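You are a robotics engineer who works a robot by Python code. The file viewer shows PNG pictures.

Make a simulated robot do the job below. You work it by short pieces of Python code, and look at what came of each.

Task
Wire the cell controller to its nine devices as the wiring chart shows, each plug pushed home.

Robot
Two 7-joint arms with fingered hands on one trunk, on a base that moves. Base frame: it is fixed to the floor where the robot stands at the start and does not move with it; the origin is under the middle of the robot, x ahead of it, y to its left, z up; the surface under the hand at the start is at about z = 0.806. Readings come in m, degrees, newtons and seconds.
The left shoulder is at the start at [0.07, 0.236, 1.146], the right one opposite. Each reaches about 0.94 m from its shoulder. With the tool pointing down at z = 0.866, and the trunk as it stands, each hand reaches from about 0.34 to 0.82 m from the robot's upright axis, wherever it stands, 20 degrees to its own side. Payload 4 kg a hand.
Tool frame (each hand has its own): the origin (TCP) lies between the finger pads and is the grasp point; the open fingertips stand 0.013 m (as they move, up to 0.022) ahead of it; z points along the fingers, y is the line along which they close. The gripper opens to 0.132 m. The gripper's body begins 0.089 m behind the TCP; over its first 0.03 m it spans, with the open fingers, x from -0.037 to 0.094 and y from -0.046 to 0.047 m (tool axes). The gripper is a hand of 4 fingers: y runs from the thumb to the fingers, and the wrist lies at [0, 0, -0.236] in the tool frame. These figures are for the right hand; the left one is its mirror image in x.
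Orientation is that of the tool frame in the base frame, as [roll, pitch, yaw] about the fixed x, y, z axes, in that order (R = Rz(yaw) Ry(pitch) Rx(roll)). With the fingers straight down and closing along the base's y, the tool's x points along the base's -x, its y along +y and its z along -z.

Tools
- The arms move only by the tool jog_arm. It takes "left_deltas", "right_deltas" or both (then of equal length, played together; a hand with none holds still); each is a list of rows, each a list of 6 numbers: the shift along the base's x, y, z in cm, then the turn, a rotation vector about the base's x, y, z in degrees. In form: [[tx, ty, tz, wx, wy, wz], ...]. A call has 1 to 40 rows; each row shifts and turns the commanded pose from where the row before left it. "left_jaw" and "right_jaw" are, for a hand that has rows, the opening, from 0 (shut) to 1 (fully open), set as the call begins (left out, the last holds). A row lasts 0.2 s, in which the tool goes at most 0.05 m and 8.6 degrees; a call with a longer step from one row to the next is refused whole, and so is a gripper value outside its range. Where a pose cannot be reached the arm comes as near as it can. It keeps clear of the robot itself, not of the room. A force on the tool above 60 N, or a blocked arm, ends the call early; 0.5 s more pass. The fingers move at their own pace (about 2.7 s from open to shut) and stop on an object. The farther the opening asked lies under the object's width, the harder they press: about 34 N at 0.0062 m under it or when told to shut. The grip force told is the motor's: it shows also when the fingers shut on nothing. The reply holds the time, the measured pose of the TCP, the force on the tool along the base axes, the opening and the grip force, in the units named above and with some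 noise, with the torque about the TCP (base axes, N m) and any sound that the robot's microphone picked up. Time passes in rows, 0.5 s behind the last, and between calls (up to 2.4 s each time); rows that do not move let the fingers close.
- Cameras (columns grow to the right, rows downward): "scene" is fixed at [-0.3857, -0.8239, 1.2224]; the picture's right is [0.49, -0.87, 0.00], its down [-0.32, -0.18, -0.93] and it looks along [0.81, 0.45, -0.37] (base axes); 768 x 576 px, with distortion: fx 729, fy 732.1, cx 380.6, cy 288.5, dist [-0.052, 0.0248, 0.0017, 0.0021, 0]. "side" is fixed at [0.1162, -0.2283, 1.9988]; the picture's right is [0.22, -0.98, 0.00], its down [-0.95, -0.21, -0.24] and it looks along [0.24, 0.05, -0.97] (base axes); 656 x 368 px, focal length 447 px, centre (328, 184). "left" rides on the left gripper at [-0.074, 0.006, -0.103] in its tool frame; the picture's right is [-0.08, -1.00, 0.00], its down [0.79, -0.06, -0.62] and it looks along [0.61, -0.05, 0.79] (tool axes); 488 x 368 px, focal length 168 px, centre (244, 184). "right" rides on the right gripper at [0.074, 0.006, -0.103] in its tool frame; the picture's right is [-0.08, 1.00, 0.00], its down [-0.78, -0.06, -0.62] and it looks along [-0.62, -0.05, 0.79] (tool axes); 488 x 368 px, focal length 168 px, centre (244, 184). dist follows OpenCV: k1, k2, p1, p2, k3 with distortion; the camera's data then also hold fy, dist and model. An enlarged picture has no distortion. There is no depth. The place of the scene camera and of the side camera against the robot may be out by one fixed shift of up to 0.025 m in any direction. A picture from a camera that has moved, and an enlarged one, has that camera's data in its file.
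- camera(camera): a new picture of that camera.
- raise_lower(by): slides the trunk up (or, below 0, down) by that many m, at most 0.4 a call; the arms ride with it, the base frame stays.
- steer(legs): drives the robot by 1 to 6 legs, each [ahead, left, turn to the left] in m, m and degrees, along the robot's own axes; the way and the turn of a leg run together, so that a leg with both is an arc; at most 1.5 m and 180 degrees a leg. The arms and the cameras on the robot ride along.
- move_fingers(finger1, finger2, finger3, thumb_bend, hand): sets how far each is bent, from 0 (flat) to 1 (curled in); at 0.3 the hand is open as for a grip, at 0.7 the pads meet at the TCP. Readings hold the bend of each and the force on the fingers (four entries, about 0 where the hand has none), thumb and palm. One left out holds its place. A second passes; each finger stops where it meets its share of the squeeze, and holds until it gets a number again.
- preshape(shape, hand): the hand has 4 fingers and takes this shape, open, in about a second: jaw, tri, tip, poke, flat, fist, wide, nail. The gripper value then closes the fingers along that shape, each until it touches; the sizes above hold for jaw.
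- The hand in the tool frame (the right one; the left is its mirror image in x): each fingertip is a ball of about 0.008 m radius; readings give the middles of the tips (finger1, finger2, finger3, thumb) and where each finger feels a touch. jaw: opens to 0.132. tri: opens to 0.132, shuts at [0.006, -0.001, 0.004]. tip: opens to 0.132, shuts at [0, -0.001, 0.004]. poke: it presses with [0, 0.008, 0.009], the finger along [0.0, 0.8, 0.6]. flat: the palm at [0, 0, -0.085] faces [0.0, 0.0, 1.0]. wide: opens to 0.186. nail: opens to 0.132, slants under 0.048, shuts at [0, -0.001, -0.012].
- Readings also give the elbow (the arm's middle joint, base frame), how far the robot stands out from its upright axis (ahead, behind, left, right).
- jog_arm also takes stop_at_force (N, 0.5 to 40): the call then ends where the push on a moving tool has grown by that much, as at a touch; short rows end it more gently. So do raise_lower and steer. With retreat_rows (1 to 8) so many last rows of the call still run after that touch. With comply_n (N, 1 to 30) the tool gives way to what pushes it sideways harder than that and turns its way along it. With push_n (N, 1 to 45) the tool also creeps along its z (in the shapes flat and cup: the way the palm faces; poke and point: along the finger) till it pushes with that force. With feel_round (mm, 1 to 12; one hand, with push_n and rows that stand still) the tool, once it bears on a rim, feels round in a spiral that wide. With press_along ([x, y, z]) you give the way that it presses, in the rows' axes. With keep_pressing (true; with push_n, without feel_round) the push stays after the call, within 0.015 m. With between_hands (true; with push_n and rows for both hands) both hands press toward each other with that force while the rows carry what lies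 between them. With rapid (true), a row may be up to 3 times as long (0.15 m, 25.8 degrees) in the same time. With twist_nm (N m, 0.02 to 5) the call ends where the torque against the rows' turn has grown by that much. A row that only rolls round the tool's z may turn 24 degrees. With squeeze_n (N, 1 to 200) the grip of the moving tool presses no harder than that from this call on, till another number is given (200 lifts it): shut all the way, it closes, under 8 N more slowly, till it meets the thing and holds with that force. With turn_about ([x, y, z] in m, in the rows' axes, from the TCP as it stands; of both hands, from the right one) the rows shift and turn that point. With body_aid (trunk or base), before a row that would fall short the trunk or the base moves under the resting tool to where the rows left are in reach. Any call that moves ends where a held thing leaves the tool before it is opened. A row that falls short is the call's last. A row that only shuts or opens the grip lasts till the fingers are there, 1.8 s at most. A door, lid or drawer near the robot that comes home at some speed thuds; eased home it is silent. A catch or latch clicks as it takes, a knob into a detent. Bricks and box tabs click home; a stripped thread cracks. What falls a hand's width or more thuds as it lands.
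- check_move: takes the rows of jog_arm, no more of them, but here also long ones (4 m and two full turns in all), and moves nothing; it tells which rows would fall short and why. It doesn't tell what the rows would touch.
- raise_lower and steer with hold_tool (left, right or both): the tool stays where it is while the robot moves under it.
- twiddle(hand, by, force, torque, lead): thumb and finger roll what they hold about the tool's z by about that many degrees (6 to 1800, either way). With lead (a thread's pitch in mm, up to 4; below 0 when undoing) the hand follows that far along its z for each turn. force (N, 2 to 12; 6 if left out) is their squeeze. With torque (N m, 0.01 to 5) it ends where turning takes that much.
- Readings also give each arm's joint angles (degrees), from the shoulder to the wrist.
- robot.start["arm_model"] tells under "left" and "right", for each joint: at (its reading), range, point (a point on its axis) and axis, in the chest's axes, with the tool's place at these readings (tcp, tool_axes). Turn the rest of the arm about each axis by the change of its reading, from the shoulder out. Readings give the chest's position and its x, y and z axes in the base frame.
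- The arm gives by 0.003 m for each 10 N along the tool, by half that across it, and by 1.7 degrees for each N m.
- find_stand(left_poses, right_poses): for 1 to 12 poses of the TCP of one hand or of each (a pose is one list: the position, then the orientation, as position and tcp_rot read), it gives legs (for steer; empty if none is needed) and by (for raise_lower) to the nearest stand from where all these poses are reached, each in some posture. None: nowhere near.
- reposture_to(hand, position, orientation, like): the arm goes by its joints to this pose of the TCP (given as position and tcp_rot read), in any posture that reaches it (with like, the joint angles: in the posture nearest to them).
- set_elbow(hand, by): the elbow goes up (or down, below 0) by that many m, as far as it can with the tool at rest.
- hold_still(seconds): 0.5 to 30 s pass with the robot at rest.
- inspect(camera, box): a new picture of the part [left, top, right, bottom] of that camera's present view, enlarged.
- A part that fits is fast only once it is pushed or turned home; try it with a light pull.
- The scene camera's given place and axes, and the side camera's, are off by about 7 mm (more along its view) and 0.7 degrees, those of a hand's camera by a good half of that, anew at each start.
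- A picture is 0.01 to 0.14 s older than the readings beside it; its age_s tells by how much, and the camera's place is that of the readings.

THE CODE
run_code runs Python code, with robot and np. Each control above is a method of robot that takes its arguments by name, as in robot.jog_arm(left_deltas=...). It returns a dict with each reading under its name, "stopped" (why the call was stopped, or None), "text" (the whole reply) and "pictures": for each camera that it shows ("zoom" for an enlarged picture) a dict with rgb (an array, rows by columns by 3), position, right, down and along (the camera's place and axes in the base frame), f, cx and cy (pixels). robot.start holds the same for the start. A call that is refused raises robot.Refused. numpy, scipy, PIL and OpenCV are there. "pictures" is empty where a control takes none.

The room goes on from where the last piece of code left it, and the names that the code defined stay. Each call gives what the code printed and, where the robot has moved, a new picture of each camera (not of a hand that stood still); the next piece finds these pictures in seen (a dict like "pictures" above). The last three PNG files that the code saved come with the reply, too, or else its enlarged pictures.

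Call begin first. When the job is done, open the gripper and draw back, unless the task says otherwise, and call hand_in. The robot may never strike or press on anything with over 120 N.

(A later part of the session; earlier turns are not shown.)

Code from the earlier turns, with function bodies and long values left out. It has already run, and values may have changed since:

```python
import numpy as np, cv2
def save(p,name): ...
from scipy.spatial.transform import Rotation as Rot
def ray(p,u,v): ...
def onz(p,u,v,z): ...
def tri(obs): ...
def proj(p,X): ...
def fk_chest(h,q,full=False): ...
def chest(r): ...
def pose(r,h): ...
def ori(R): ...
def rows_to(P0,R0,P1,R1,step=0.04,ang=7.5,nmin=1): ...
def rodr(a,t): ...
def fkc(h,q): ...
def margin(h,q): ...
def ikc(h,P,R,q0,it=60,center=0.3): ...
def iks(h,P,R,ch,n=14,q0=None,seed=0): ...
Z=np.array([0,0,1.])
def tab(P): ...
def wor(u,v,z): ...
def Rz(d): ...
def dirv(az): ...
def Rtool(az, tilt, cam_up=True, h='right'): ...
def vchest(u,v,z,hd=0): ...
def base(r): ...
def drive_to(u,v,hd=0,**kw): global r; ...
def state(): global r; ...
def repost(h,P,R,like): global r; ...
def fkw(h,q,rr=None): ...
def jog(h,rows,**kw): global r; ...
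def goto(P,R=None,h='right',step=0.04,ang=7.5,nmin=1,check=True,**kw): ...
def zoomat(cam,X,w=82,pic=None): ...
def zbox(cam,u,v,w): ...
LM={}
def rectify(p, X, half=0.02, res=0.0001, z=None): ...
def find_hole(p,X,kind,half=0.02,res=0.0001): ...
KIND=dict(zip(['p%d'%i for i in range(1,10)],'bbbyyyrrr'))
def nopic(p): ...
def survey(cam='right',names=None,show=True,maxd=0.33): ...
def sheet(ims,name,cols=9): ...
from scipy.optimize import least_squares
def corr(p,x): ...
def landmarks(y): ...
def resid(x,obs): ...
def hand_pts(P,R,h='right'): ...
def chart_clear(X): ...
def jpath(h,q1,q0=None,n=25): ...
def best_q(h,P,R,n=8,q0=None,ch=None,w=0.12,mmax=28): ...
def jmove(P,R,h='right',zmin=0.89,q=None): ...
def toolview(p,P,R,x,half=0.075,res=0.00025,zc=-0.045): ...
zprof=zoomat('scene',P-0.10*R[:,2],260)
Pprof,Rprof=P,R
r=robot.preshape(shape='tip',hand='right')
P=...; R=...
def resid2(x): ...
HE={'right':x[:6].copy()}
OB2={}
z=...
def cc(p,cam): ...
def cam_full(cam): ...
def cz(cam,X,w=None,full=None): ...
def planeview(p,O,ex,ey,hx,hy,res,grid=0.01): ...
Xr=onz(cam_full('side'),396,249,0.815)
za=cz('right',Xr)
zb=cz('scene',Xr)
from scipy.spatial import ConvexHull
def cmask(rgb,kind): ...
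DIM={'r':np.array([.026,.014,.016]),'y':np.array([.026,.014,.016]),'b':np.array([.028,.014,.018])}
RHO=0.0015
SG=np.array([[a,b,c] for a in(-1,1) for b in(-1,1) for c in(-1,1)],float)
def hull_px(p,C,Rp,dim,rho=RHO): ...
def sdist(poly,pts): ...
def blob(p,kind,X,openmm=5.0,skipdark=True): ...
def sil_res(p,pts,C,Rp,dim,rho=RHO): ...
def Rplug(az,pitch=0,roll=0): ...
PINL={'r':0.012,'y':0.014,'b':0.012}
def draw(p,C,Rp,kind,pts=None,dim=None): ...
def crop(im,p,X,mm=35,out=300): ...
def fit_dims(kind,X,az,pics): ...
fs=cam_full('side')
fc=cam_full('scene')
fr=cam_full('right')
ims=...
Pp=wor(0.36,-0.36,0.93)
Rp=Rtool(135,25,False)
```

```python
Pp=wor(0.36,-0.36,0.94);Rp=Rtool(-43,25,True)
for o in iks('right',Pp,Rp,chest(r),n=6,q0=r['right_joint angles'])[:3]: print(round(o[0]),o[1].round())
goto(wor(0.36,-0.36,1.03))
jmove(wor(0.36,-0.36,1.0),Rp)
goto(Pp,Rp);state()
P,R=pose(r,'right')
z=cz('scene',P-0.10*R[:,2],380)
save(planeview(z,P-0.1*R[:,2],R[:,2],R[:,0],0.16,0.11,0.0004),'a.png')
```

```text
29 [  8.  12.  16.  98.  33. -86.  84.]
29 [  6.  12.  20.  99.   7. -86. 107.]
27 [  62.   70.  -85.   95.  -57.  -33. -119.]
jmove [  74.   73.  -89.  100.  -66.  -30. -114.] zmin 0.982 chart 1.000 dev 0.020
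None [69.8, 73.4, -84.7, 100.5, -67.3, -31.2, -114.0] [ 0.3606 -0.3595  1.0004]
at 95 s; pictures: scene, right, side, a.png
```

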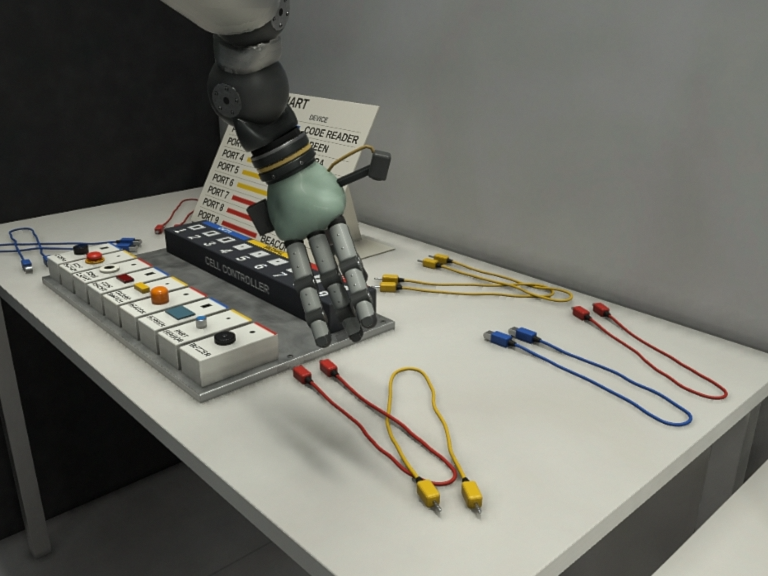

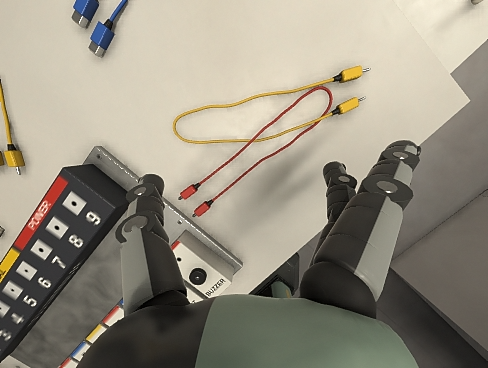

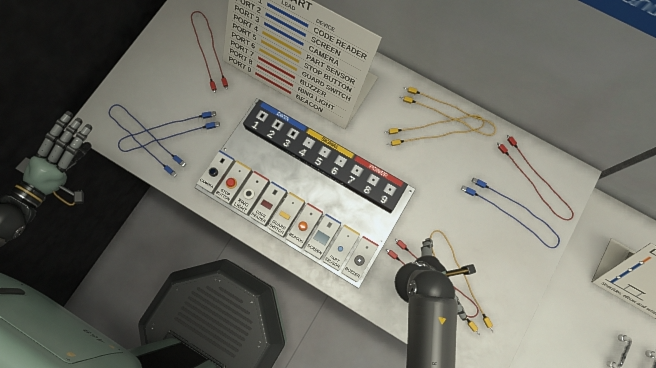

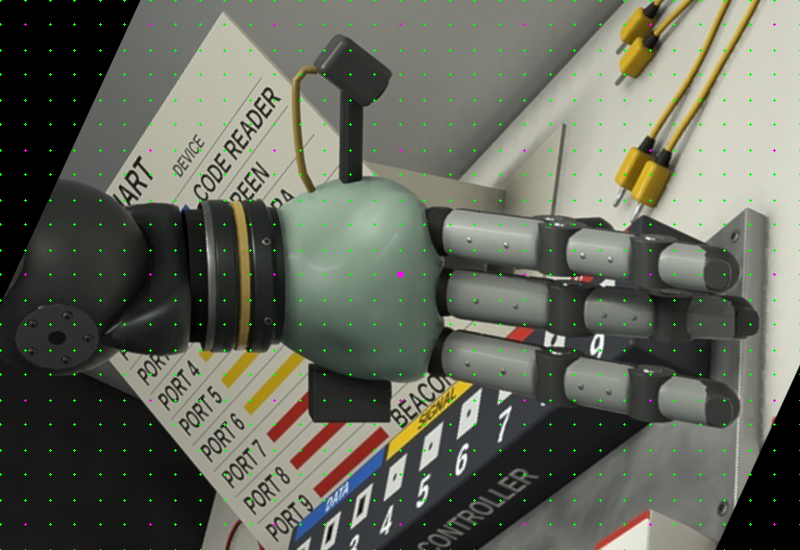

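```python
ZT=0.8012
DIM={'r':np.array([.026,.013,.013]),'y':np.array([.026,.013,.013]),'b':np.array([.026,.013,.0145])};RHO=0.002;PINL['r']=0.0095
PIN=np.array([0,-0.001,0.004])   # pinch centre in the tool frame
def Rpick(az,th=42,roll=2.5,h='right'):
    s=1 if h=='right' else -1
    return Rot.from_rotvec(dirv(az)*np.radians(roll*s)).as_matrix()@Rtool(az,th,False,h)
def fit_table(kind,X,az,pics,free_z=False,show=None):
    B=[(p,blob(p,kind,X)) for p in pics];B=[b for b in B if b[1] is not None]
    if not B: raise RuntimeError('no blob')
    z0=ZT+DIM[kind][2]/2
    def f(y):
        return np.r_[np.concatenate([sil_res(p,pts,y[:3],Rplug(np.degrees(y[3]*50)),DIM[kind]) for p,pts in B]),(y[2]-z0)*(300 if free_z else 1e5)]
    best=None
    for da in (0,-25,25):
        X0=np.mean([onz(p,*pts.mean(0),z0) for p,pts in B],0)
        s=least_squares(f,np.r_[X0,np.radians(az+da)/50],x_scale=0.001)
        if best is None or s.cost<best.cost: best=s
    y=best.x;a=np.degrees(y[3]*50)
    print('plug',kind,len(B),tab(y[:3]),round(a,1),'rms',np.sqrt((best.fun**2).mean()).round(3))
    if show: sheet([crop(draw(p,y[:3],Rplug(a),kind,pts),p,y[:3],out=300) for p,pts in B],show)
    return y[:3],a
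def width(h,w): 
    return jog(h,[[0,0,0,0,0,0]],**{h+'_jaw':float(w/0.132)})
X=wor(0.3611,-0.2575,0.808)
Xp,azp=fit_table('r',X,82,[cz('right',X),cz('scene',X)],show='a.png')
Rg=Rpick(azp)
for o in iks('right',Xp,Rg,chest(r),n=10,q0=r['right_joint angles'])[:4]: print(round(o[0]),o[1].round())
for o in iks('right',LM['buzzer']+0.02*Z,Rtool(0,48),chest(r),n=10,q0=r['right_joint angles'])[:4]: print('ins',round(o[0]),o[1].round())
for o in iks('right',LM['p7']+0.02*Z,Rtool(0,48),chest(r),n=10,q0=r['right_joint angles'])[:4]: print('ins',round(o[0]),o[1].round())
width('right',0.026);width('right',0.026)
print(r['right_gripper_width'],r['right_fingertips'])
```

```text
plug r 2 [ 0.3616 -0.2573  0.8077] 81.8 rms 0.327
23 [  56.   39. -115.   25.  -26.   66.  -65.]
22 [ 42.  16.  60.  26.  24. -93. 117.]
18 [  58.   42. -129.   32.    6.   64.  -37.]
ins 37 [-22.  20.   4. 107. -13. -36. 116.]
ins 0 [ 81. -17. 147. 107.  16. -70. -68.]
ins 32 [  7.   9. -13.  86.   3. -44. 104.]
ins 22 [  73.   36. -125.   86.   -4.  -43. -149.]
0.0276 [[0.0232, 0.0966, -0.007], [-0.0001, 0.0214, 0.0051], [-0.0238, 0.1024, -0.0131], [-0.0001, -0.0231, 0.0029]]
at 98 s; pictures: scene, right, side, a.png
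```

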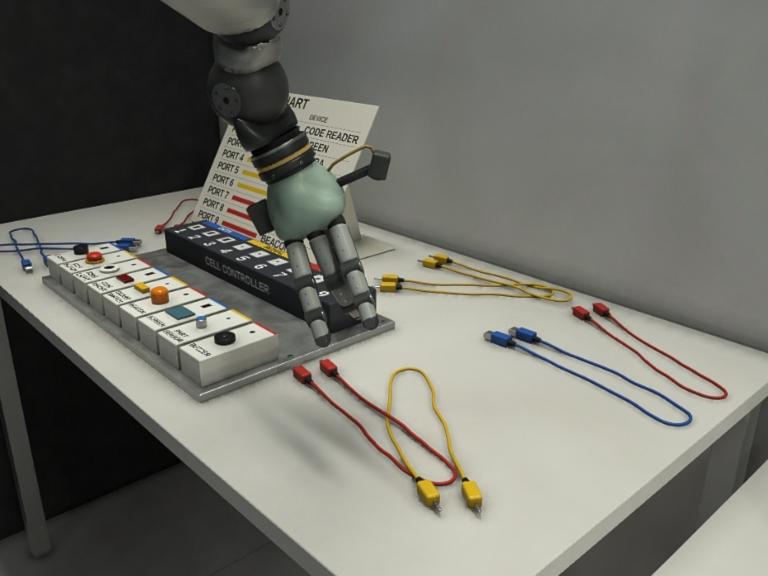

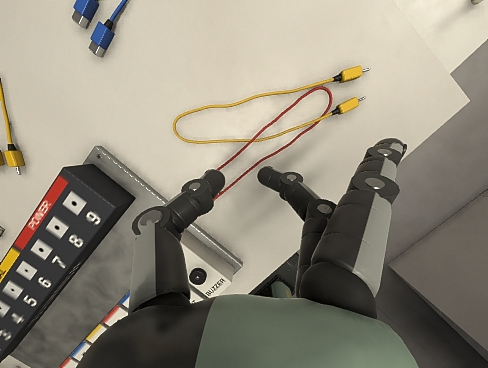

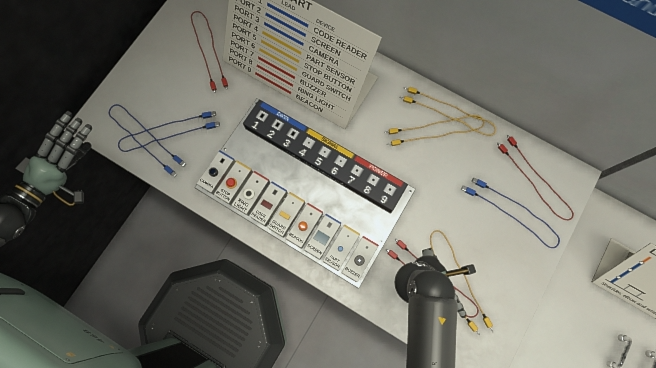

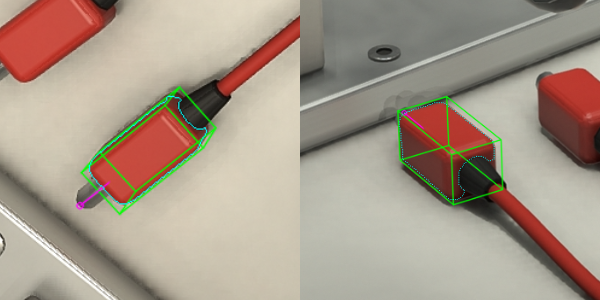

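```python
goto(wor(0.36,-0.36,1.02))
drive_to(-0.15,0.02)
for i in range(2):
    r=robot.preshape(shape='tip',hand='right');print(r['right_bend'],r['right_fingertips'])
width('right',0.026);width('right',0.026)
print(r['right_gripper_width'],r['right_fingertips'])
for o in iks('right',Xp,Rg,chest(r),n=10,q0=r['right_joint angles'])[:4]: print(round(o[0]),o[1].round())
for o in iks('right',LM['buzzer']+0.02*Z,Rtool(0,48),chest(r),n=14,q0=r['right_joint angles'])[:4]: print('ins',round(o[0]),o[1].round())
for o in iks('right',LM['p7']+0.02*Z,Rtool(0,48),chest(r),n=14,q0=r['right_joint angles'])[:4]: print('ins',round(o[0]),o[1].round())
```

```text
base [-0.1513  0.0204  0.    ] 0.8999999999999986 None
[0.01, 0.5, 0.01, 0.51] [[0.0231, 0.1025, -0.012], [-0.0002, 0.0412, 0.0051], [-0.0238, 0.1024, -0.0131], [-0.0004, -0.0408, 0.003]]
[0.01, 0.3, 0.01, 0.3] [[0.0231, 0.1025, -0.012], [-0.0007, 0.0742, 0.0061], [-0.0238, 0.1024, -0.0131], [0.0004, -0.0752, 0.0039]]
0.0284 [[0.0227, 0.1029, -0.0125], [-0.0005, 0.0201, 0.0048], [-0.0228, 0.1018, -0.0123], [0.0006, -0.0231, 0.0032]]
37 [ 46.  48. -80.  58. -47.  30. -75.]
12 [  29.   -9.   57.   65.   12. -103.  133.]
12 [  31.   -4.   46.   55.   54. -103.   99.]
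ins 32 [-17.  26. -27. 112.  21. -43. 110.]
ins 0 [  71.   40. -146.  111.   36.  -64. -172.]
ins 29 [ 11.   6. -35.  84.  25. -47. 104.]
ins 25 [  72.   20. -122.   84.  -18.  -53. -134.]
at 107 s; pictures: scene, right, left, side
```

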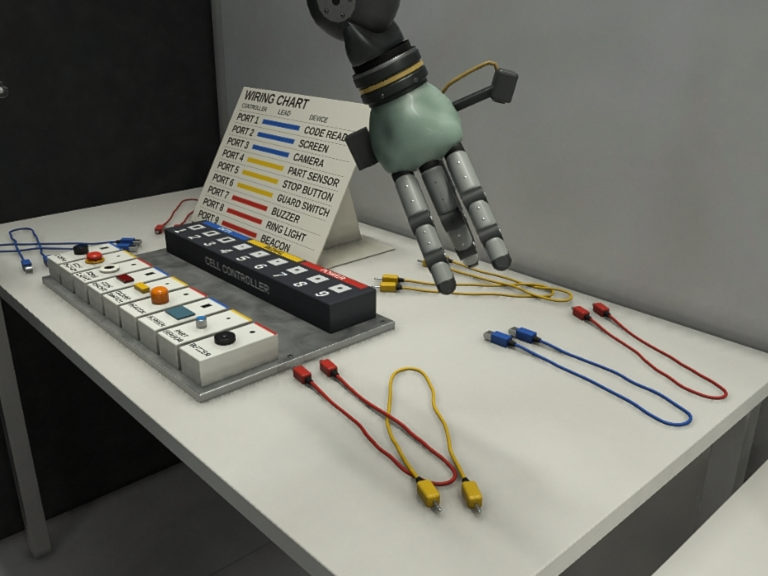

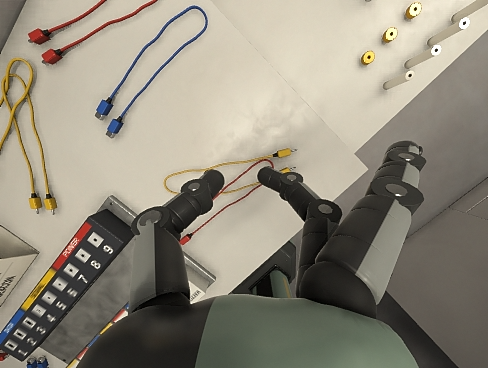

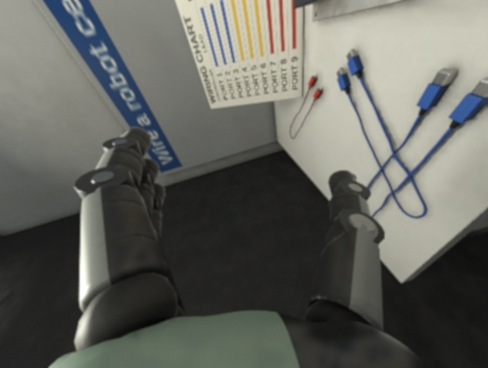

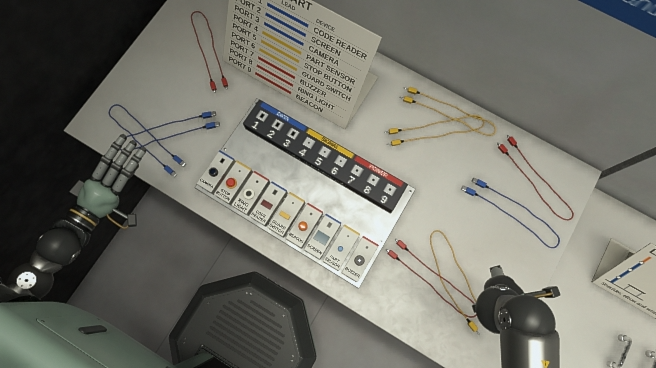

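```python
def grasp_pose(Xp,az,back=0.003,hz=0.0095,th=42,roll=2.5,h='right'):
    Rg=Rpick(az,th,roll,h);G=np.array(Xp)-back*dirv(az);G[2]=ZT+hz
    return G-Rg@PIN,Rg
Pg,Rg=grasp_pose(Xp,azp)
jmove(Pg+0.13*Z,Rg)
goto(Pg+0.05*Z,Rg);state()
print(r['right_joint angles'],tab(r['right_position']))
Xp1,azp1=fit_table('r',Xp,azp,[cz('right',Xp,120)],show='a.png')
```

```text
jmove [ 55.  63. -79.  84. -52.  26. -62.] zmin 0.921 chart 1.000 dev 0.031
None [53.7, 63.5, -76.2, 83.9, -53.0, 25.8, -62.3] [ 0.3594 -0.2622  0.9424]
[48.8, 56.7, -79.0, 72.6, -47.5, 26.8, -68.1] [ 0.3598 -0.2639  0.8658]
plug r 1 [ 0.3601 -0.2575  0.8077] 82.4 rms 0.289
at 111 s; pictures: scene, right, side, a.png
```

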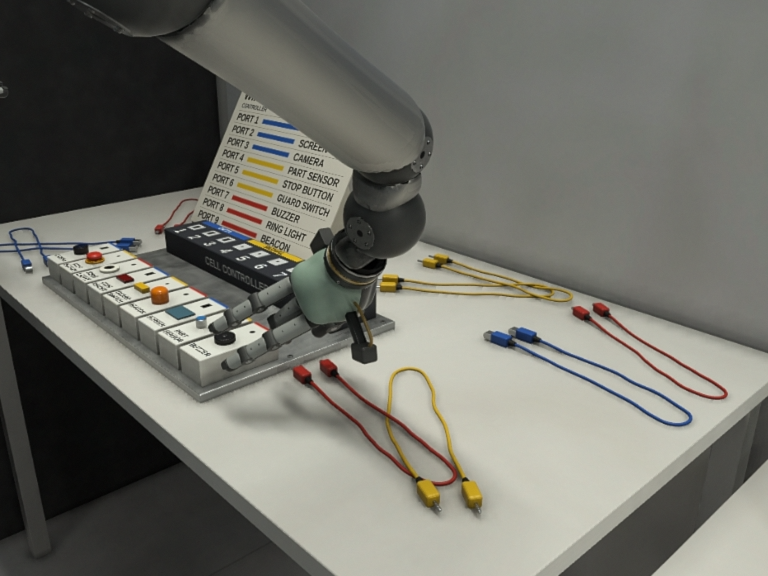

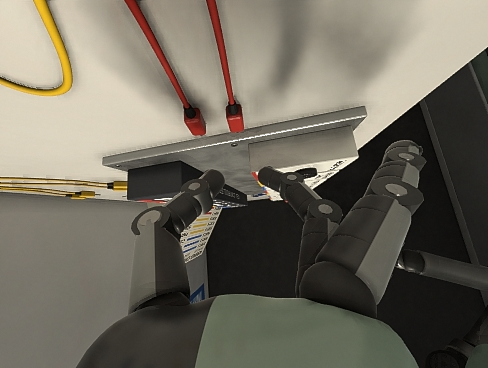

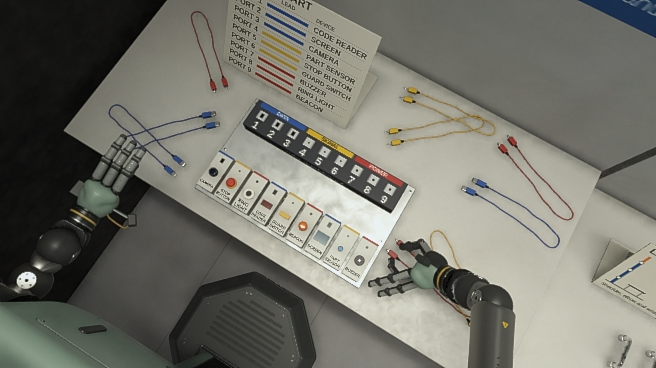

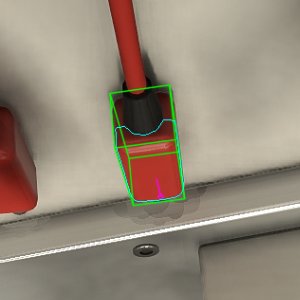

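```python
def cmask(rgb,kind):
    f=cv2.GaussianBlur(rgb,(0,0),1.0).astype(float);R_,G,B=f[...,0],f[...,1],f[...,2];s=R_+G+B+10
    if kind=='r': return ((R_-np.maximum(G,B))/s>0.17)&(R_>18)&(np.abs(G-B)/s<0.13)
    if kind=='y': return ((np.minimum(R_,G*1.25)-B)/s>0.23)&(R_>30)&(G>0.6*R_)
    if kind=='b': return ((B-R_)/s>0.12)&(B>16)
def fine(P,R,h='right',n=2,tol=0.0004):
    for i in range(n):
        P0,R0=pose(r,h)
        if np.linalg.norm(P-P0)<tol and np.linalg.norm(Rot.from_matrix(R@R0.T).as_rotvec(degrees=True))<0.3: break
        goto(P,R,h,step=0.015,check=False)
def F(h='right'): return tab(r[h+'_ft_force']).round(1)
def tips(h='right'):
    P,R=pose(r,h);return np.array([tab(P+R@np.array(t)) for t in r[h+'_fingertips']])
Pg,Rg=grasp_pose(Xp1,azp1)
fine(Pg+0.02*Z,Rg)
fine(Pg+0.004*Z,Rg);print(F(),tips())
jog('right',[[0,0,-0.1,0,0,0]]*9,stop_at_force=2.5);print(r['text']);print(tips())
save(zbox('right',240,180,130),'a.png')
```

```text
[-0.1  0.9  0.4] [[ 0.2542 -0.2754  0.8166]
 [ 0.3401 -0.2576  0.8155]
 [ 0.261  -0.2421  0.8468]
 [ 0.3826 -0.2651  0.814 ]]
!! stopped in row 3 (right hand): the force on the tool changed by as much as was asked; the commanded pose now lies on the row's line, as far along as the tool got []
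t: 115.5
left_position: [0.319, 0.277, 1.0432]
left_tcp_rot: [101.9, -17.1, 71.5]
left_ft_force: [0.6, 0.1, 0.0]
left_ft_torque: [-0.02, 0.01, 0.0]
left_gripper_width: 0.1317
left_grip_force: 0.0
left_shape: jaw
left_bend: [0.3, 0.3, 0.3, 0.3]
left_finger forces: [0.0, 0.0, 0.0, 0.0, 0.0, 0.0]
left_fingertips: [[-0.023, 0.0748, 0.0054], [0.0002, 0.0736, 0.0052], [0.0228, 0.074, 0.0047], [0.0, -0.0757, 0.0046]]
left_joint angles: [-58.3, 9.9, 13.9, 134.6, 0.2, 0.7, -0.1]
left_elbow: [-0.2406, 0.418, 1.1937]
right_position: [0.2577, -0.3644, 0.8159]
right_tcp_rot: [176.6, 42.0, -118.1]
right_ft_force: [-0.1, -0.1, 1.9]
right_ft_torque: [-0.05, -0.04, 0.0]
right_gripper_width: 0.0267
right_grip_force: 0.0
right_shape: tip
right_bend: [0.01, 0.62, 0.01, 0.62]
right_finger forces: [0.0, 0.1, 0.1, 0.1, 1.4, 0.0]
right_fingertips: [[0.0227, 0.1029, -0.0125], [-0.0005, 0.0201, 0.0048], [-0.0228, 0.1018, -0.0123], [0.0002, -0.0222, 0.0044]]
right_touch: [-, -, -, [0.0063, -0.025, 0.0151]]
right_joint angles: [47.5, 49.8, -82.4, 60.6, -45.6, 31.1, -73.6]
right_elbow: [-0.0424, -0.4692, 1.2324]
right joints allow a turn about the tool's z of: [280.0, -140.0]
trunk travel left (down, up): [-0.879, 0.061]
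robot x, y, heading: [-0.1371, 0.0672, -17.5]
stands out: [0.572, 0.288, 0.38, 0.552]
chest position: [-0.1372, 0.0643, 1.3986]
chest axes: [[0.9529, -0.3033, -0.0013], [0.3033, 0.9529, 0.0007], [0.001, -0.0011, 1.0]]
stopped in row 3 (right hand): the force on the tool changed by as much as was asked; the commanded pose now lies on the row's line, as far along as the tool got
[[ 0.2541 -0.2761  0.8145]
 [ 0.34   -0.2583  0.8136]
 [ 0.2609 -0.2428  0.8448]
 [ 0.3818 -0.2645  0.8115]]
at 116 s; pictures: scene, right, side, a.png
```

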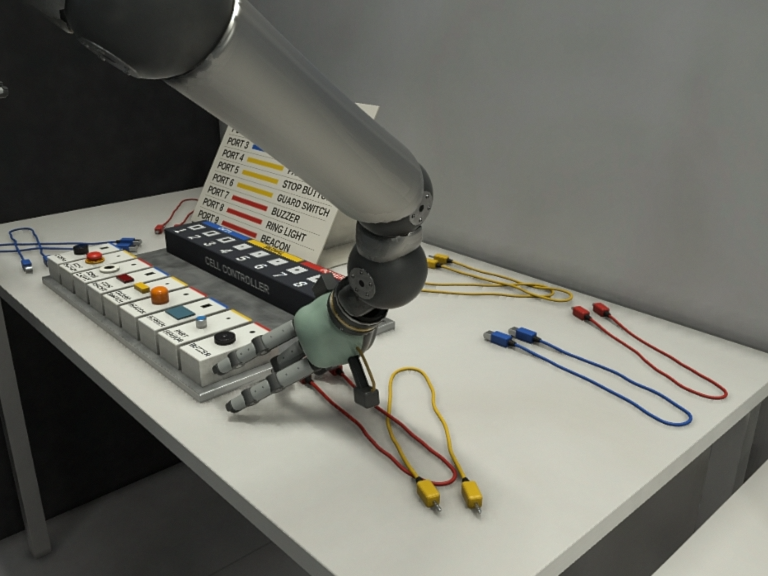

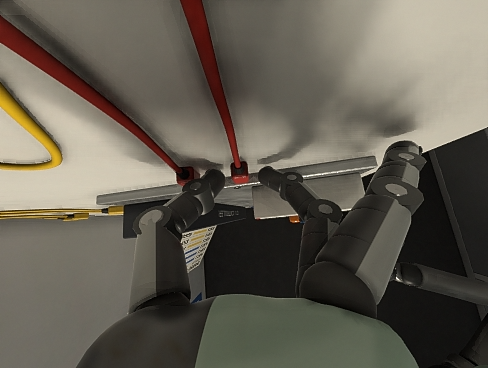

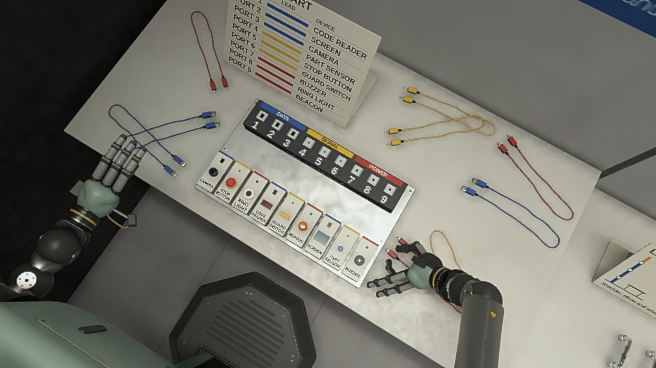

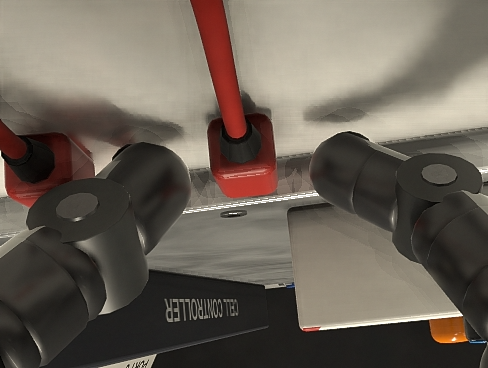

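```python
P,R=pose(r,'right')
Pg,Rg=grasp_pose(Xp1,azp1,roll=1.0);Pg[2]=P[2]+0.0005
goto(Pg,Rg,check=False);print(F(),tips(),r['right_finger forces'])
jog('right',[[0,0,0,0,0,0]]*3,right_jaw=0.125,push_n=2,press_along=[0,0,-1]);print(F(),tips(),r['right_finger forces'],r.get('right_touch'),r['right_gripper_width'])
save(zbox('right',240,180,110),'a.png')
jog('right',[[0,0,0,0,0,0]]*3,right_jaw=0,push_n=2,press_along=[0,0,-1]);print(F(),tips(),r['right_finger forces'],r.get('right_touch'),r['right_gripper_width'],r['right_grip_force'])
save(zbox('right',240,180,110),'b.png')
```

```text
[ 0.3 -0.   0.2] [[ 0.2522 -0.273   0.811 ]
 [ 0.3382 -0.2559  0.8126]
 [ 0.2583 -0.2396  0.8413]
 [ 0.3805 -0.2626  0.8124]] [0.0, 0.0, 0.0, 0.1, 0.0, 0.1]
[0.8 0.1 2.2] [[ 0.2543 -0.2716  0.808 ]
 [ 0.3403 -0.2556  0.8101]
 [ 0.258  -0.2393  0.8397]
 [ 0.3739 -0.2624  0.8106]] [0.0, 0.0, 0.0, 0.0, 2.6, 0.0] [None, None, None, [0.0056, -0.0197, 0.0142]] 0.0175
[-1.8 -0.9  3.5] [[ 0.2588 -0.2709  0.8073]
 [ 0.3453 -0.2591  0.8129]
 [ 0.269  -0.2356  0.8351]
 [ 0.3696 -0.2631  0.8134]] [3.1, 29.3, 0.1, 0.0, 29.3, 0.0] [[0.0267, 0.0945, -0.0013], [0.0007, 0.0065, 0.0033], None, [0.001, -0.0072, 0.0027]] 0.0106 33.7
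at 119 s; pictures: scene, right, side, a.png, b.png
```

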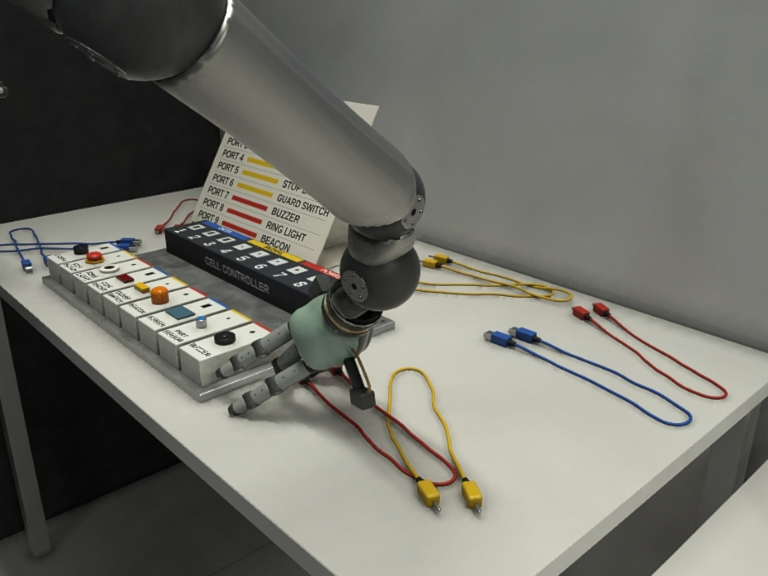

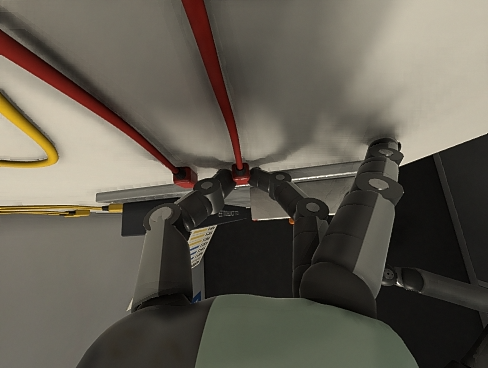

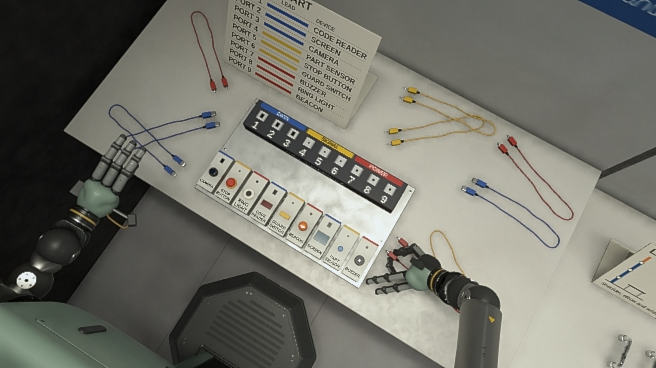

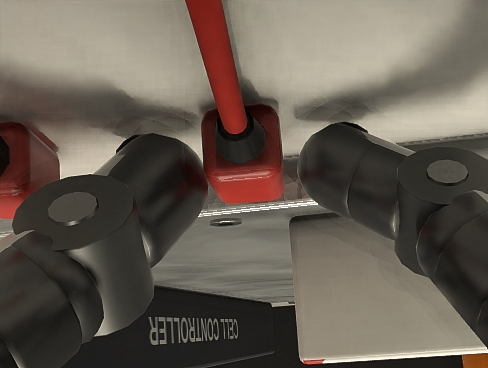

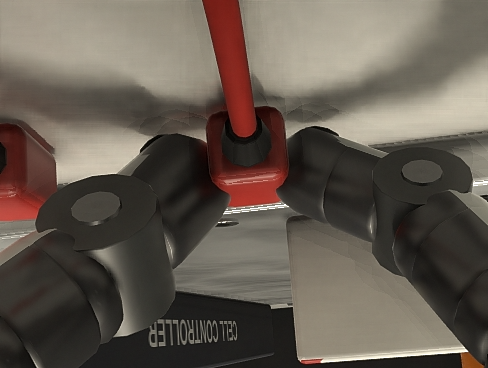

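```python
print(r['right_bend'],r['right_fingertips'])
P,R=pose(r,'right');print(tab(P),R.T@Z)
def fit_hand(kind,C0,R0,pics,sp=0.004,sa=(15,15,15),show=None,pinch=None):
    B=[(p,blob(p,kind,C0,openmm=4.6)) for p in pics];B=[b for b in B if b[1] is not None]
    if not B: raise RuntimeError('no blob')
    def un(y): return C0+R0@y[:3],R0@Rot.from_rotvec(y[3:]*50).as_matrix()
    def f(y):
        C,Rp=un(y)
        e=[sil_res(p,pts,C,Rp,DIM[kind]) for p,pts in B]+[y[:3]/sp*0.5,np.degrees(y[3:]*50)/np.array(sa)*0.5]
        if pinch is not None: e.append([((pinch-C)@Rp[:,1])/0.0007*0.5])
        return np.concatenate(e)
    best=None
    for dp in (0,-10,10):
        s=least_squares(f,np.r_[0,0,0,0,np.radians(dp)/50,0],x_scale=0.001)
        if best is None or s.cost<best.cost: best=s
    C,Rp=un(best.x)
    print('fit',len(B),'d',(best.x[:3]*1000).round(1),'rot',np.degrees(best.x[3:]*50).round(1),'rms',np.sqrt((best.fun**2).mean()).round(3))
    if show: sheet([crop(draw(p,C,Rp,kind,pts),p,C,mm=28,out=420) for p,pts in B],show)
    return C,Rp
IH=(R.T@(Xp1-P),R.T@Rplug(azp1));print(IH[0])
jog('right',[[0,0,0.5,0,0,0]]*4+[[0,0,1.5,0,0,0]]*4);print(F(),r['right_finger forces'],r.get('right_touch'),r['right_gripper_width'],r['right_fingertips'])
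P,R=pose(r,'right');C0,R0=P+R@IH[0],R@IH[1]
C,Rp=fit_hand('r',C0,R0,[cz('right',C0),cz('scene',C0)],show='a.png')
```

```text
[0.08, 0.68, 0.13, 0.67] [[0.0226, 0.0956, -0.0063], [0.0, 0.0117, 0.0038], [-0.0231, 0.091, -0.0028], [-0.0002, -0.0129, 0.0026]]
[ 0.3566 -0.2632  0.8155] [-0.6678  0.0234 -0.7439]
[ 0.0006 -0.0029  0.0099]
[ 0.4 -0.7 -0.9] [0.0, 13.4, 0.0, 0.0, 13.4, 0.0] [None, [-0.0004, 0.007, 0.0041], None, [0.0003, -0.0076, 0.0036]] 0.0107 [[0.0225, 0.0788, 0.0036], [-0.0001, 0.0121, 0.0049], [-0.0227, 0.0802, 0.003], [0.0007, -0.0146, 0.0032]]
fit 2 d [1.2 0.6 0.1] rot [-0.8  2.9  5.3] rms 0.463
at 121 s; pictures: scene, right, side, a.png
```

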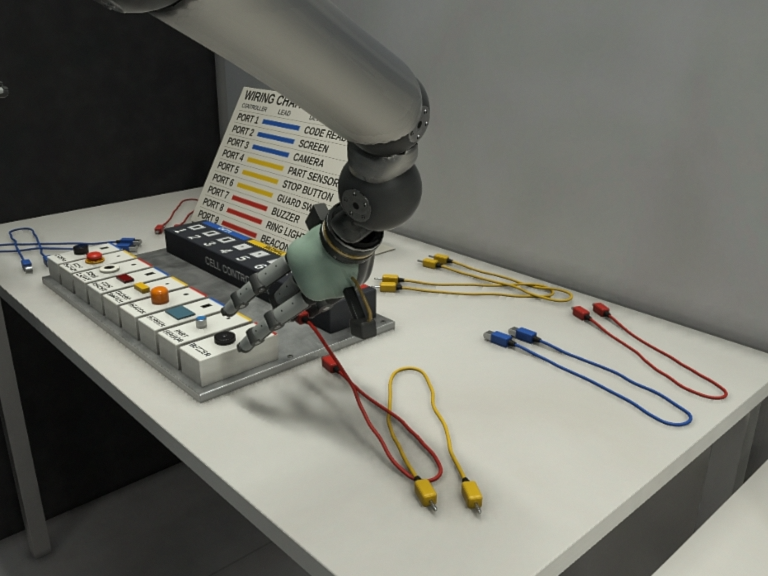

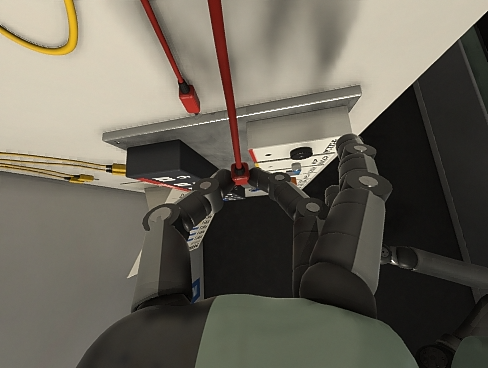

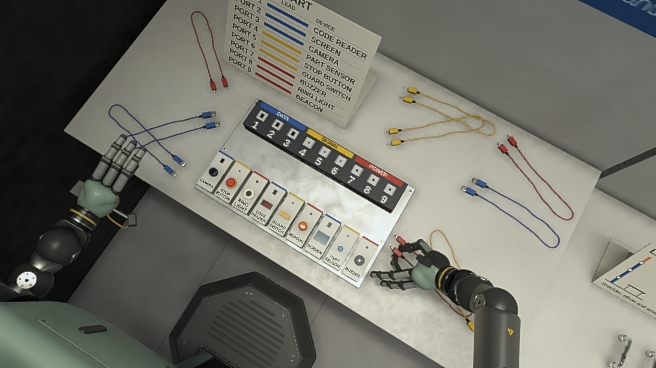

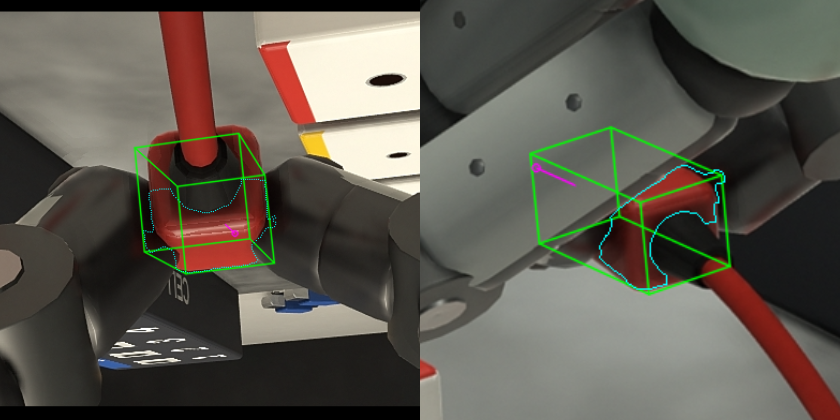

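```python
for i in range(3):
    r=robot.hold_still(seconds=1.5);print(r['t'],r['right_bend'],r['right_finger forces'],r['right_grip_force'],r['right_gripper_width'],r['right_fingertips'],r.get('right_touch'))
print(r['text'])
save(zbox('right',240,176,60),'a.png')
```

```text
122.7 [0.26, 0.68, 0.24, 0.66] [0.0, 13.4, 0.1, 0.0, 13.5, 0.0] 15.0 0.0107 [[0.0225, 0.0788, 0.0036], [-0.0001, 0.0121, 0.0049], [-0.0227, 0.0802, 0.003], [0.0007, -0.0146, 0.0032]] [None, [-0.0005, 0.0072, 0.0037], None, [0.0008, -0.0068, 0.003]]
124.2 [0.26, 0.68, 0.24, 0.66] [0.0, 13.4, 0.1, 0.0, 13.4, 0.0] 15.5 0.0107 [[0.0225, 0.0788, 0.0036], [-0.0001, 0.0121, 0.0049], [-0.0227, 0.0802, 0.003], [0.0007, -0.0146, 0.0032]] [None, [0.0005, 0.0069, 0.0035], None, [0.0, -0.0073, 0.0027]]
125.7 [0.26, 0.68, 0.24, 0.66] [0.0, 13.4, 0.0, 0.0, 13.4, 0.0] 15.0 0.0107 [[0.0225, 0.0788, 0.0036], [-0.0001, 0.0121, 0.0049], [-0.0227, 0.0802, 0.003], [0.0007, -0.0146, 0.0032]] [None, [0.0009, 0.0069, 0.0038], None, [0.0, -0.0069, 0.0034]]
t: 125.7
left_position: [0.3189, 0.277, 1.0432]
left_tcp_rot: [101.9, -17.1, 71.5]
left_ft_force: [-0.8, 0.1, -0.1]
left_mean force: [-0.05, -0.14, -0.17]
left_ft_torque: [0.03, -0.01, -0.02]
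left_gripper_width: 0.1317
left_grip_force: 0.1
left_shape: jaw
left_bend: [0.3, 0.3, 0.3, 0.3]
left_finger forces: [0.0, 0.0, 0.0, 0.0, 0.0, 0.1]
left_fingertips: [[-0.023, 0.0748, 0.0054], [0.0002, 0.0736, 0.0052], [0.0228, 0.074, 0.0047], [0.0, -0.0757, 0.0046]]
left_joint angles: [-58.3, 9.9, 13.9, 134.6, 0.2, 0.7, -0.1]
left_elbow: [-0.2419, 0.4181, 1.1968]
right_position: [0.2561, -0.3627, 0.8934]
right_tcp_rot: [179.2, 41.7, -116.8]
right_ft_force: [-0.1, -0.4, -0.5]
right_mean force: [-0.35, -0.2, -0.28]
right_ft_torque: [0.0, 0.0, -0.02]
right_gripper_width: 0.0107
right_grip_force: 15.0
right_shape: tip
right_bend: [0.26, 0.68, 0.24, 0.66]
right_finger forces: [0.0, 13.4, 0.0, 0.0, 13.4, 0.0]
right_fingertips: [[0.0225, 0.0788, 0.0036], [-0.0001, 0.0121, 0.0049], [-0.0227, 0.0802, 0.003], [0.0007, -0.0146, 0.0032]]
right_touch: [-, [0.0009, 0.0069, 0.0038], -, [0.0, -0.0069, 0.0034]]
right_joint angles: [49.0, 60.2, -76.8, 78.8, -48.1, 24.8, -66.9]
right_elbow: [-0.0807, -0.5, 1.2747]
trunk travel left (down, up): [-0.879, 0.061]
robot x, y, heading: [-0.1371, 0.0672, -17.5]
stands out: [0.565, 0.288, 0.379, 0.594]
chest position: [-0.1372, 0.0642, 1.3986]
chest axes: [[0.9529, -0.3033, -0.0013], [0.3033, 0.9529, 0.0008], [0.001, -0.0012, 1.0]]
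at 126 s; pictures: scene, side, a.png
```

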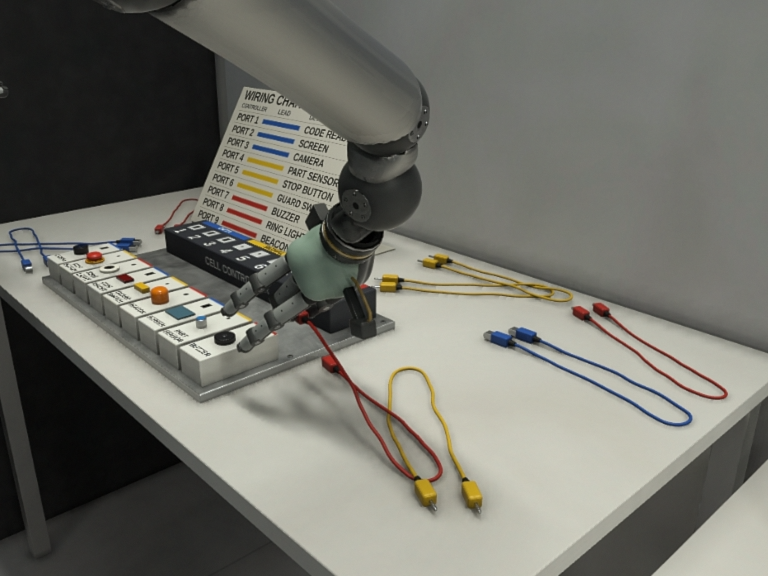

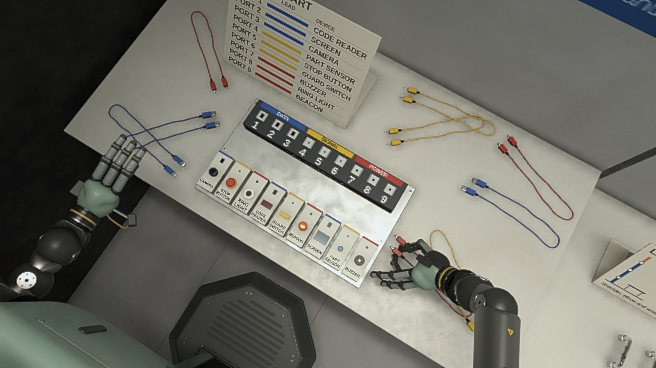

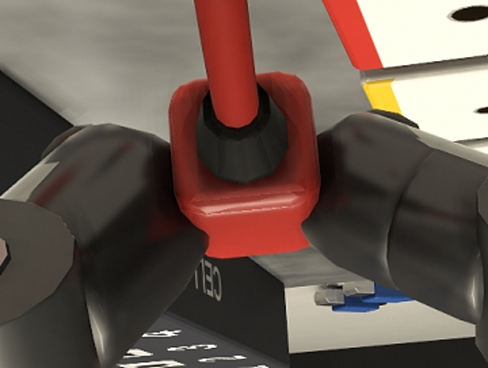

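```python
def hs(h='right'): print(r['t'],r[h+'_shape'],'bend',r[h+'_bend'],'F',r[h+'_finger forces'],'grip',r[h+'_grip_force'],'w',r[h+'_gripper_width'],r[h+'_fingertips'],r.get(h+'_touch'))
jog('right',[[0,0,-1.5,0,0,0]]*3)
r=robot.move_fingers(finger1=0.0,finger3=0.0,hand='right');hs();print(r['stopped'])
r=robot.hold_still(seconds=1.5);hs()
save(zbox('right',240,176,60),'a.png')
```

```text
127.9 fingers bend [0.0, 0.68, 0.0, 0.66] F [0.0, 13.4, 0.0, 0.0, 13.4, 0.0] grip 13.9 w 0.105 [[0.0226, 0.1029, -0.0117], [-0.0001, 0.0121, 0.0049], [-0.0225, 0.1042, -0.0129], [0.0007, -0.0146, 0.0032]] [None, [0.0, 0.0069, 0.004], None, [-0.0001, -0.0077, 0.0024]]
None
129.4 fingers bend [0.0, 0.68, 0.0, 0.66] F [0.0, 13.4, 0.1, 0.1, 13.4, 0.0] grip 13.4 w 0.1058 [[0.0227, 0.1036, -0.0127], [-0.0001, 0.0121, 0.0049], [-0.0225, 0.1042, -0.0129], [0.0007, -0.0146, 0.0032]] [None, [0.0004, 0.0069, 0.004], None, [-0.0002, -0.0066, 0.0025]]
at 129 s; pictures: scene, right, side, a.png
```

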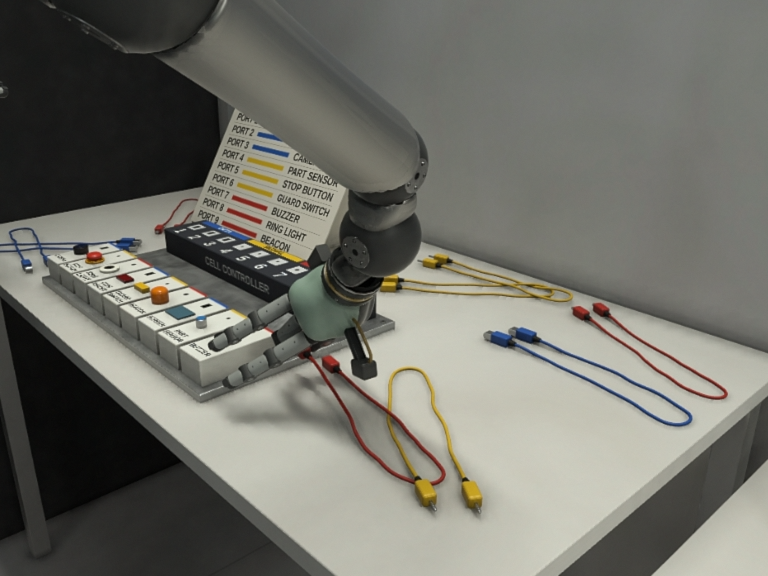

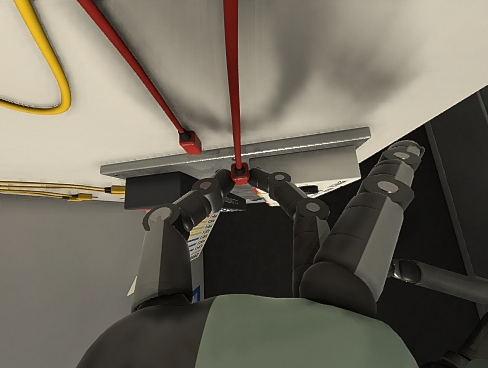

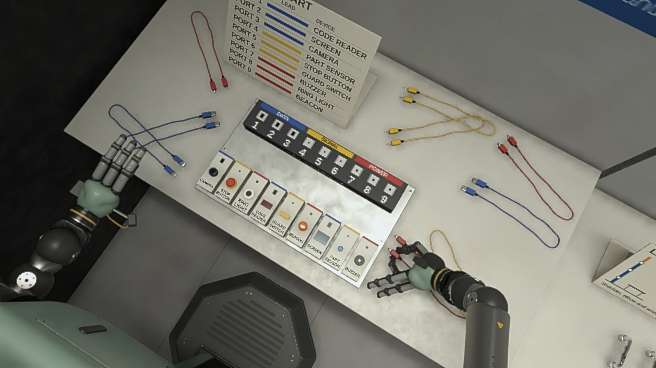

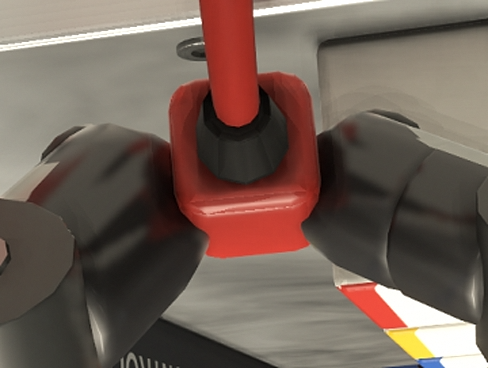

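```python
qe=np.array([72,20,-122,84,-18,-53,-134.])
T0=wor(0,0,0.87);R0=Rtool(0,48)
for zc in (1.25,1.32,1.40):
  for du in (0.48,0.56,0.64,0.72):
    row=[]
    for dv in (-0.45,-0.35,-0.25,-0.15,-0.05,0.05):
        c,C=vchest(-du,-dv,zc)
        q,e,pts=ikc('right',C.T@(T0-c),C.T@R0,qe)
        row.append('%3d'%margin('right',q) if e<0.002 else '  x')
    print(zc,du,' '.join(row),q.round())
```

```text
1.25 0.48   x   x   x  12  19  14 [  33.   11.  -66.  112.  -58. -101. -146.]
1.25 0.56   x   1  16  23  15  18 [  46.   10.  -68.   99.  -65.  -88. -136.]
1.25 0.64   1   9  22  37  30  22 [  74.    7.  -96.   85.  -61.  -61. -115.]
1.25 0.72   8  14  24  35  39  25 [  80.    3. -103.   69.  -48.  -47. -125.]
1.32 0.48   x   x   x   9  26  23 [  46.   12.  -87.  103.  -58.  -91. -125.]
1.32 0.56   x   x   8  21  36  26 [  63.    8.  -98.   91.  -57.  -74. -115.]
1.32 0.64   1   7  18  28  34  27 [  72.    5. -107.   79.  -45.  -59. -121.]
1.32 0.72  10  14  22  29  33  22 [  74.   -0. -110.   61.  -37.  -45. -130.]
1.4 0.48   x   x   x   x  20  27 [  59.    4. -113.   91.  -48.  -79. -109.]
1.4 0.56   x   x   8  11  21  26 [  64.    3. -116.   81.  -37.  -67. -119.]
1.4 0.64   5   8  17  20  25  23 [  66.    1. -116.   67.  -29.  -55. -128.]
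1.4 0.72  14  16  22  24  27  16 [  65.   -6. -116.   45.  -25.  -40. -136.]
at 129 s; pictures: none, as the robot has not moved
```

```python
def trunk_to(z,**kw):
    global r
    d=z-r['chest position'][2]
    if abs(d)>0.01: r=robot.raise_lower(by=float(d),**kw);print('trunk',r['chest position'][2],r['stopped'])
P,R=pose(r,'right')
goto(wor(0.36,-0.27,0.95),R,step=0.02)
drive_to(-0.22,-0.11,hold_tool='right');trunk_to(1.32,hold_tool='right')
print(r['right_joint angles'],tab(r['right_position']));hs()
Ph=LM['buzzer']+wor(0,-0.04,0.12);Rh=Rtool(0,48)
c,C=chest(r);q,e,_=ikc('right',C.T@(Ph-c),C.T@Rh,qe);print(q.round(),e,jpath('right',q))
```

```text
base [-0.2247 -0.1112  0.    ] -0.6000000000000014 None
trunk 1.3217 None
[62.8, 49.4, -70.2, 86.1, -60.9, 15.5, -49.4] [ 0.3574 -0.2699  0.9512]
138.8 fingers bend [0.0, 0.68, 0.0, 0.66] F [0.0, 13.2, 0.1, 0.0, 13.3, 0.0] grip 13.3 w 0.1058 [[0.0227, 0.1036, -0.0127], [-0.0001, 0.0121, 0.0049], [-0.0225, 0.1042, -0.0129], [0.0007, -0.0146, 0.0032]] [None, [-0.0002, 0.0069, 0.004], None, [0.0006, -0.0071, 0.0031]]
[  82.   33. -104.  120.  -70.  -63.  -99.] 3.2538575462396105e-14 (np.float64(0.8752636281703409), 1.0, np.float64(0.053729403671895506))
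at 139 s; pictures: scene, right, left, side
```

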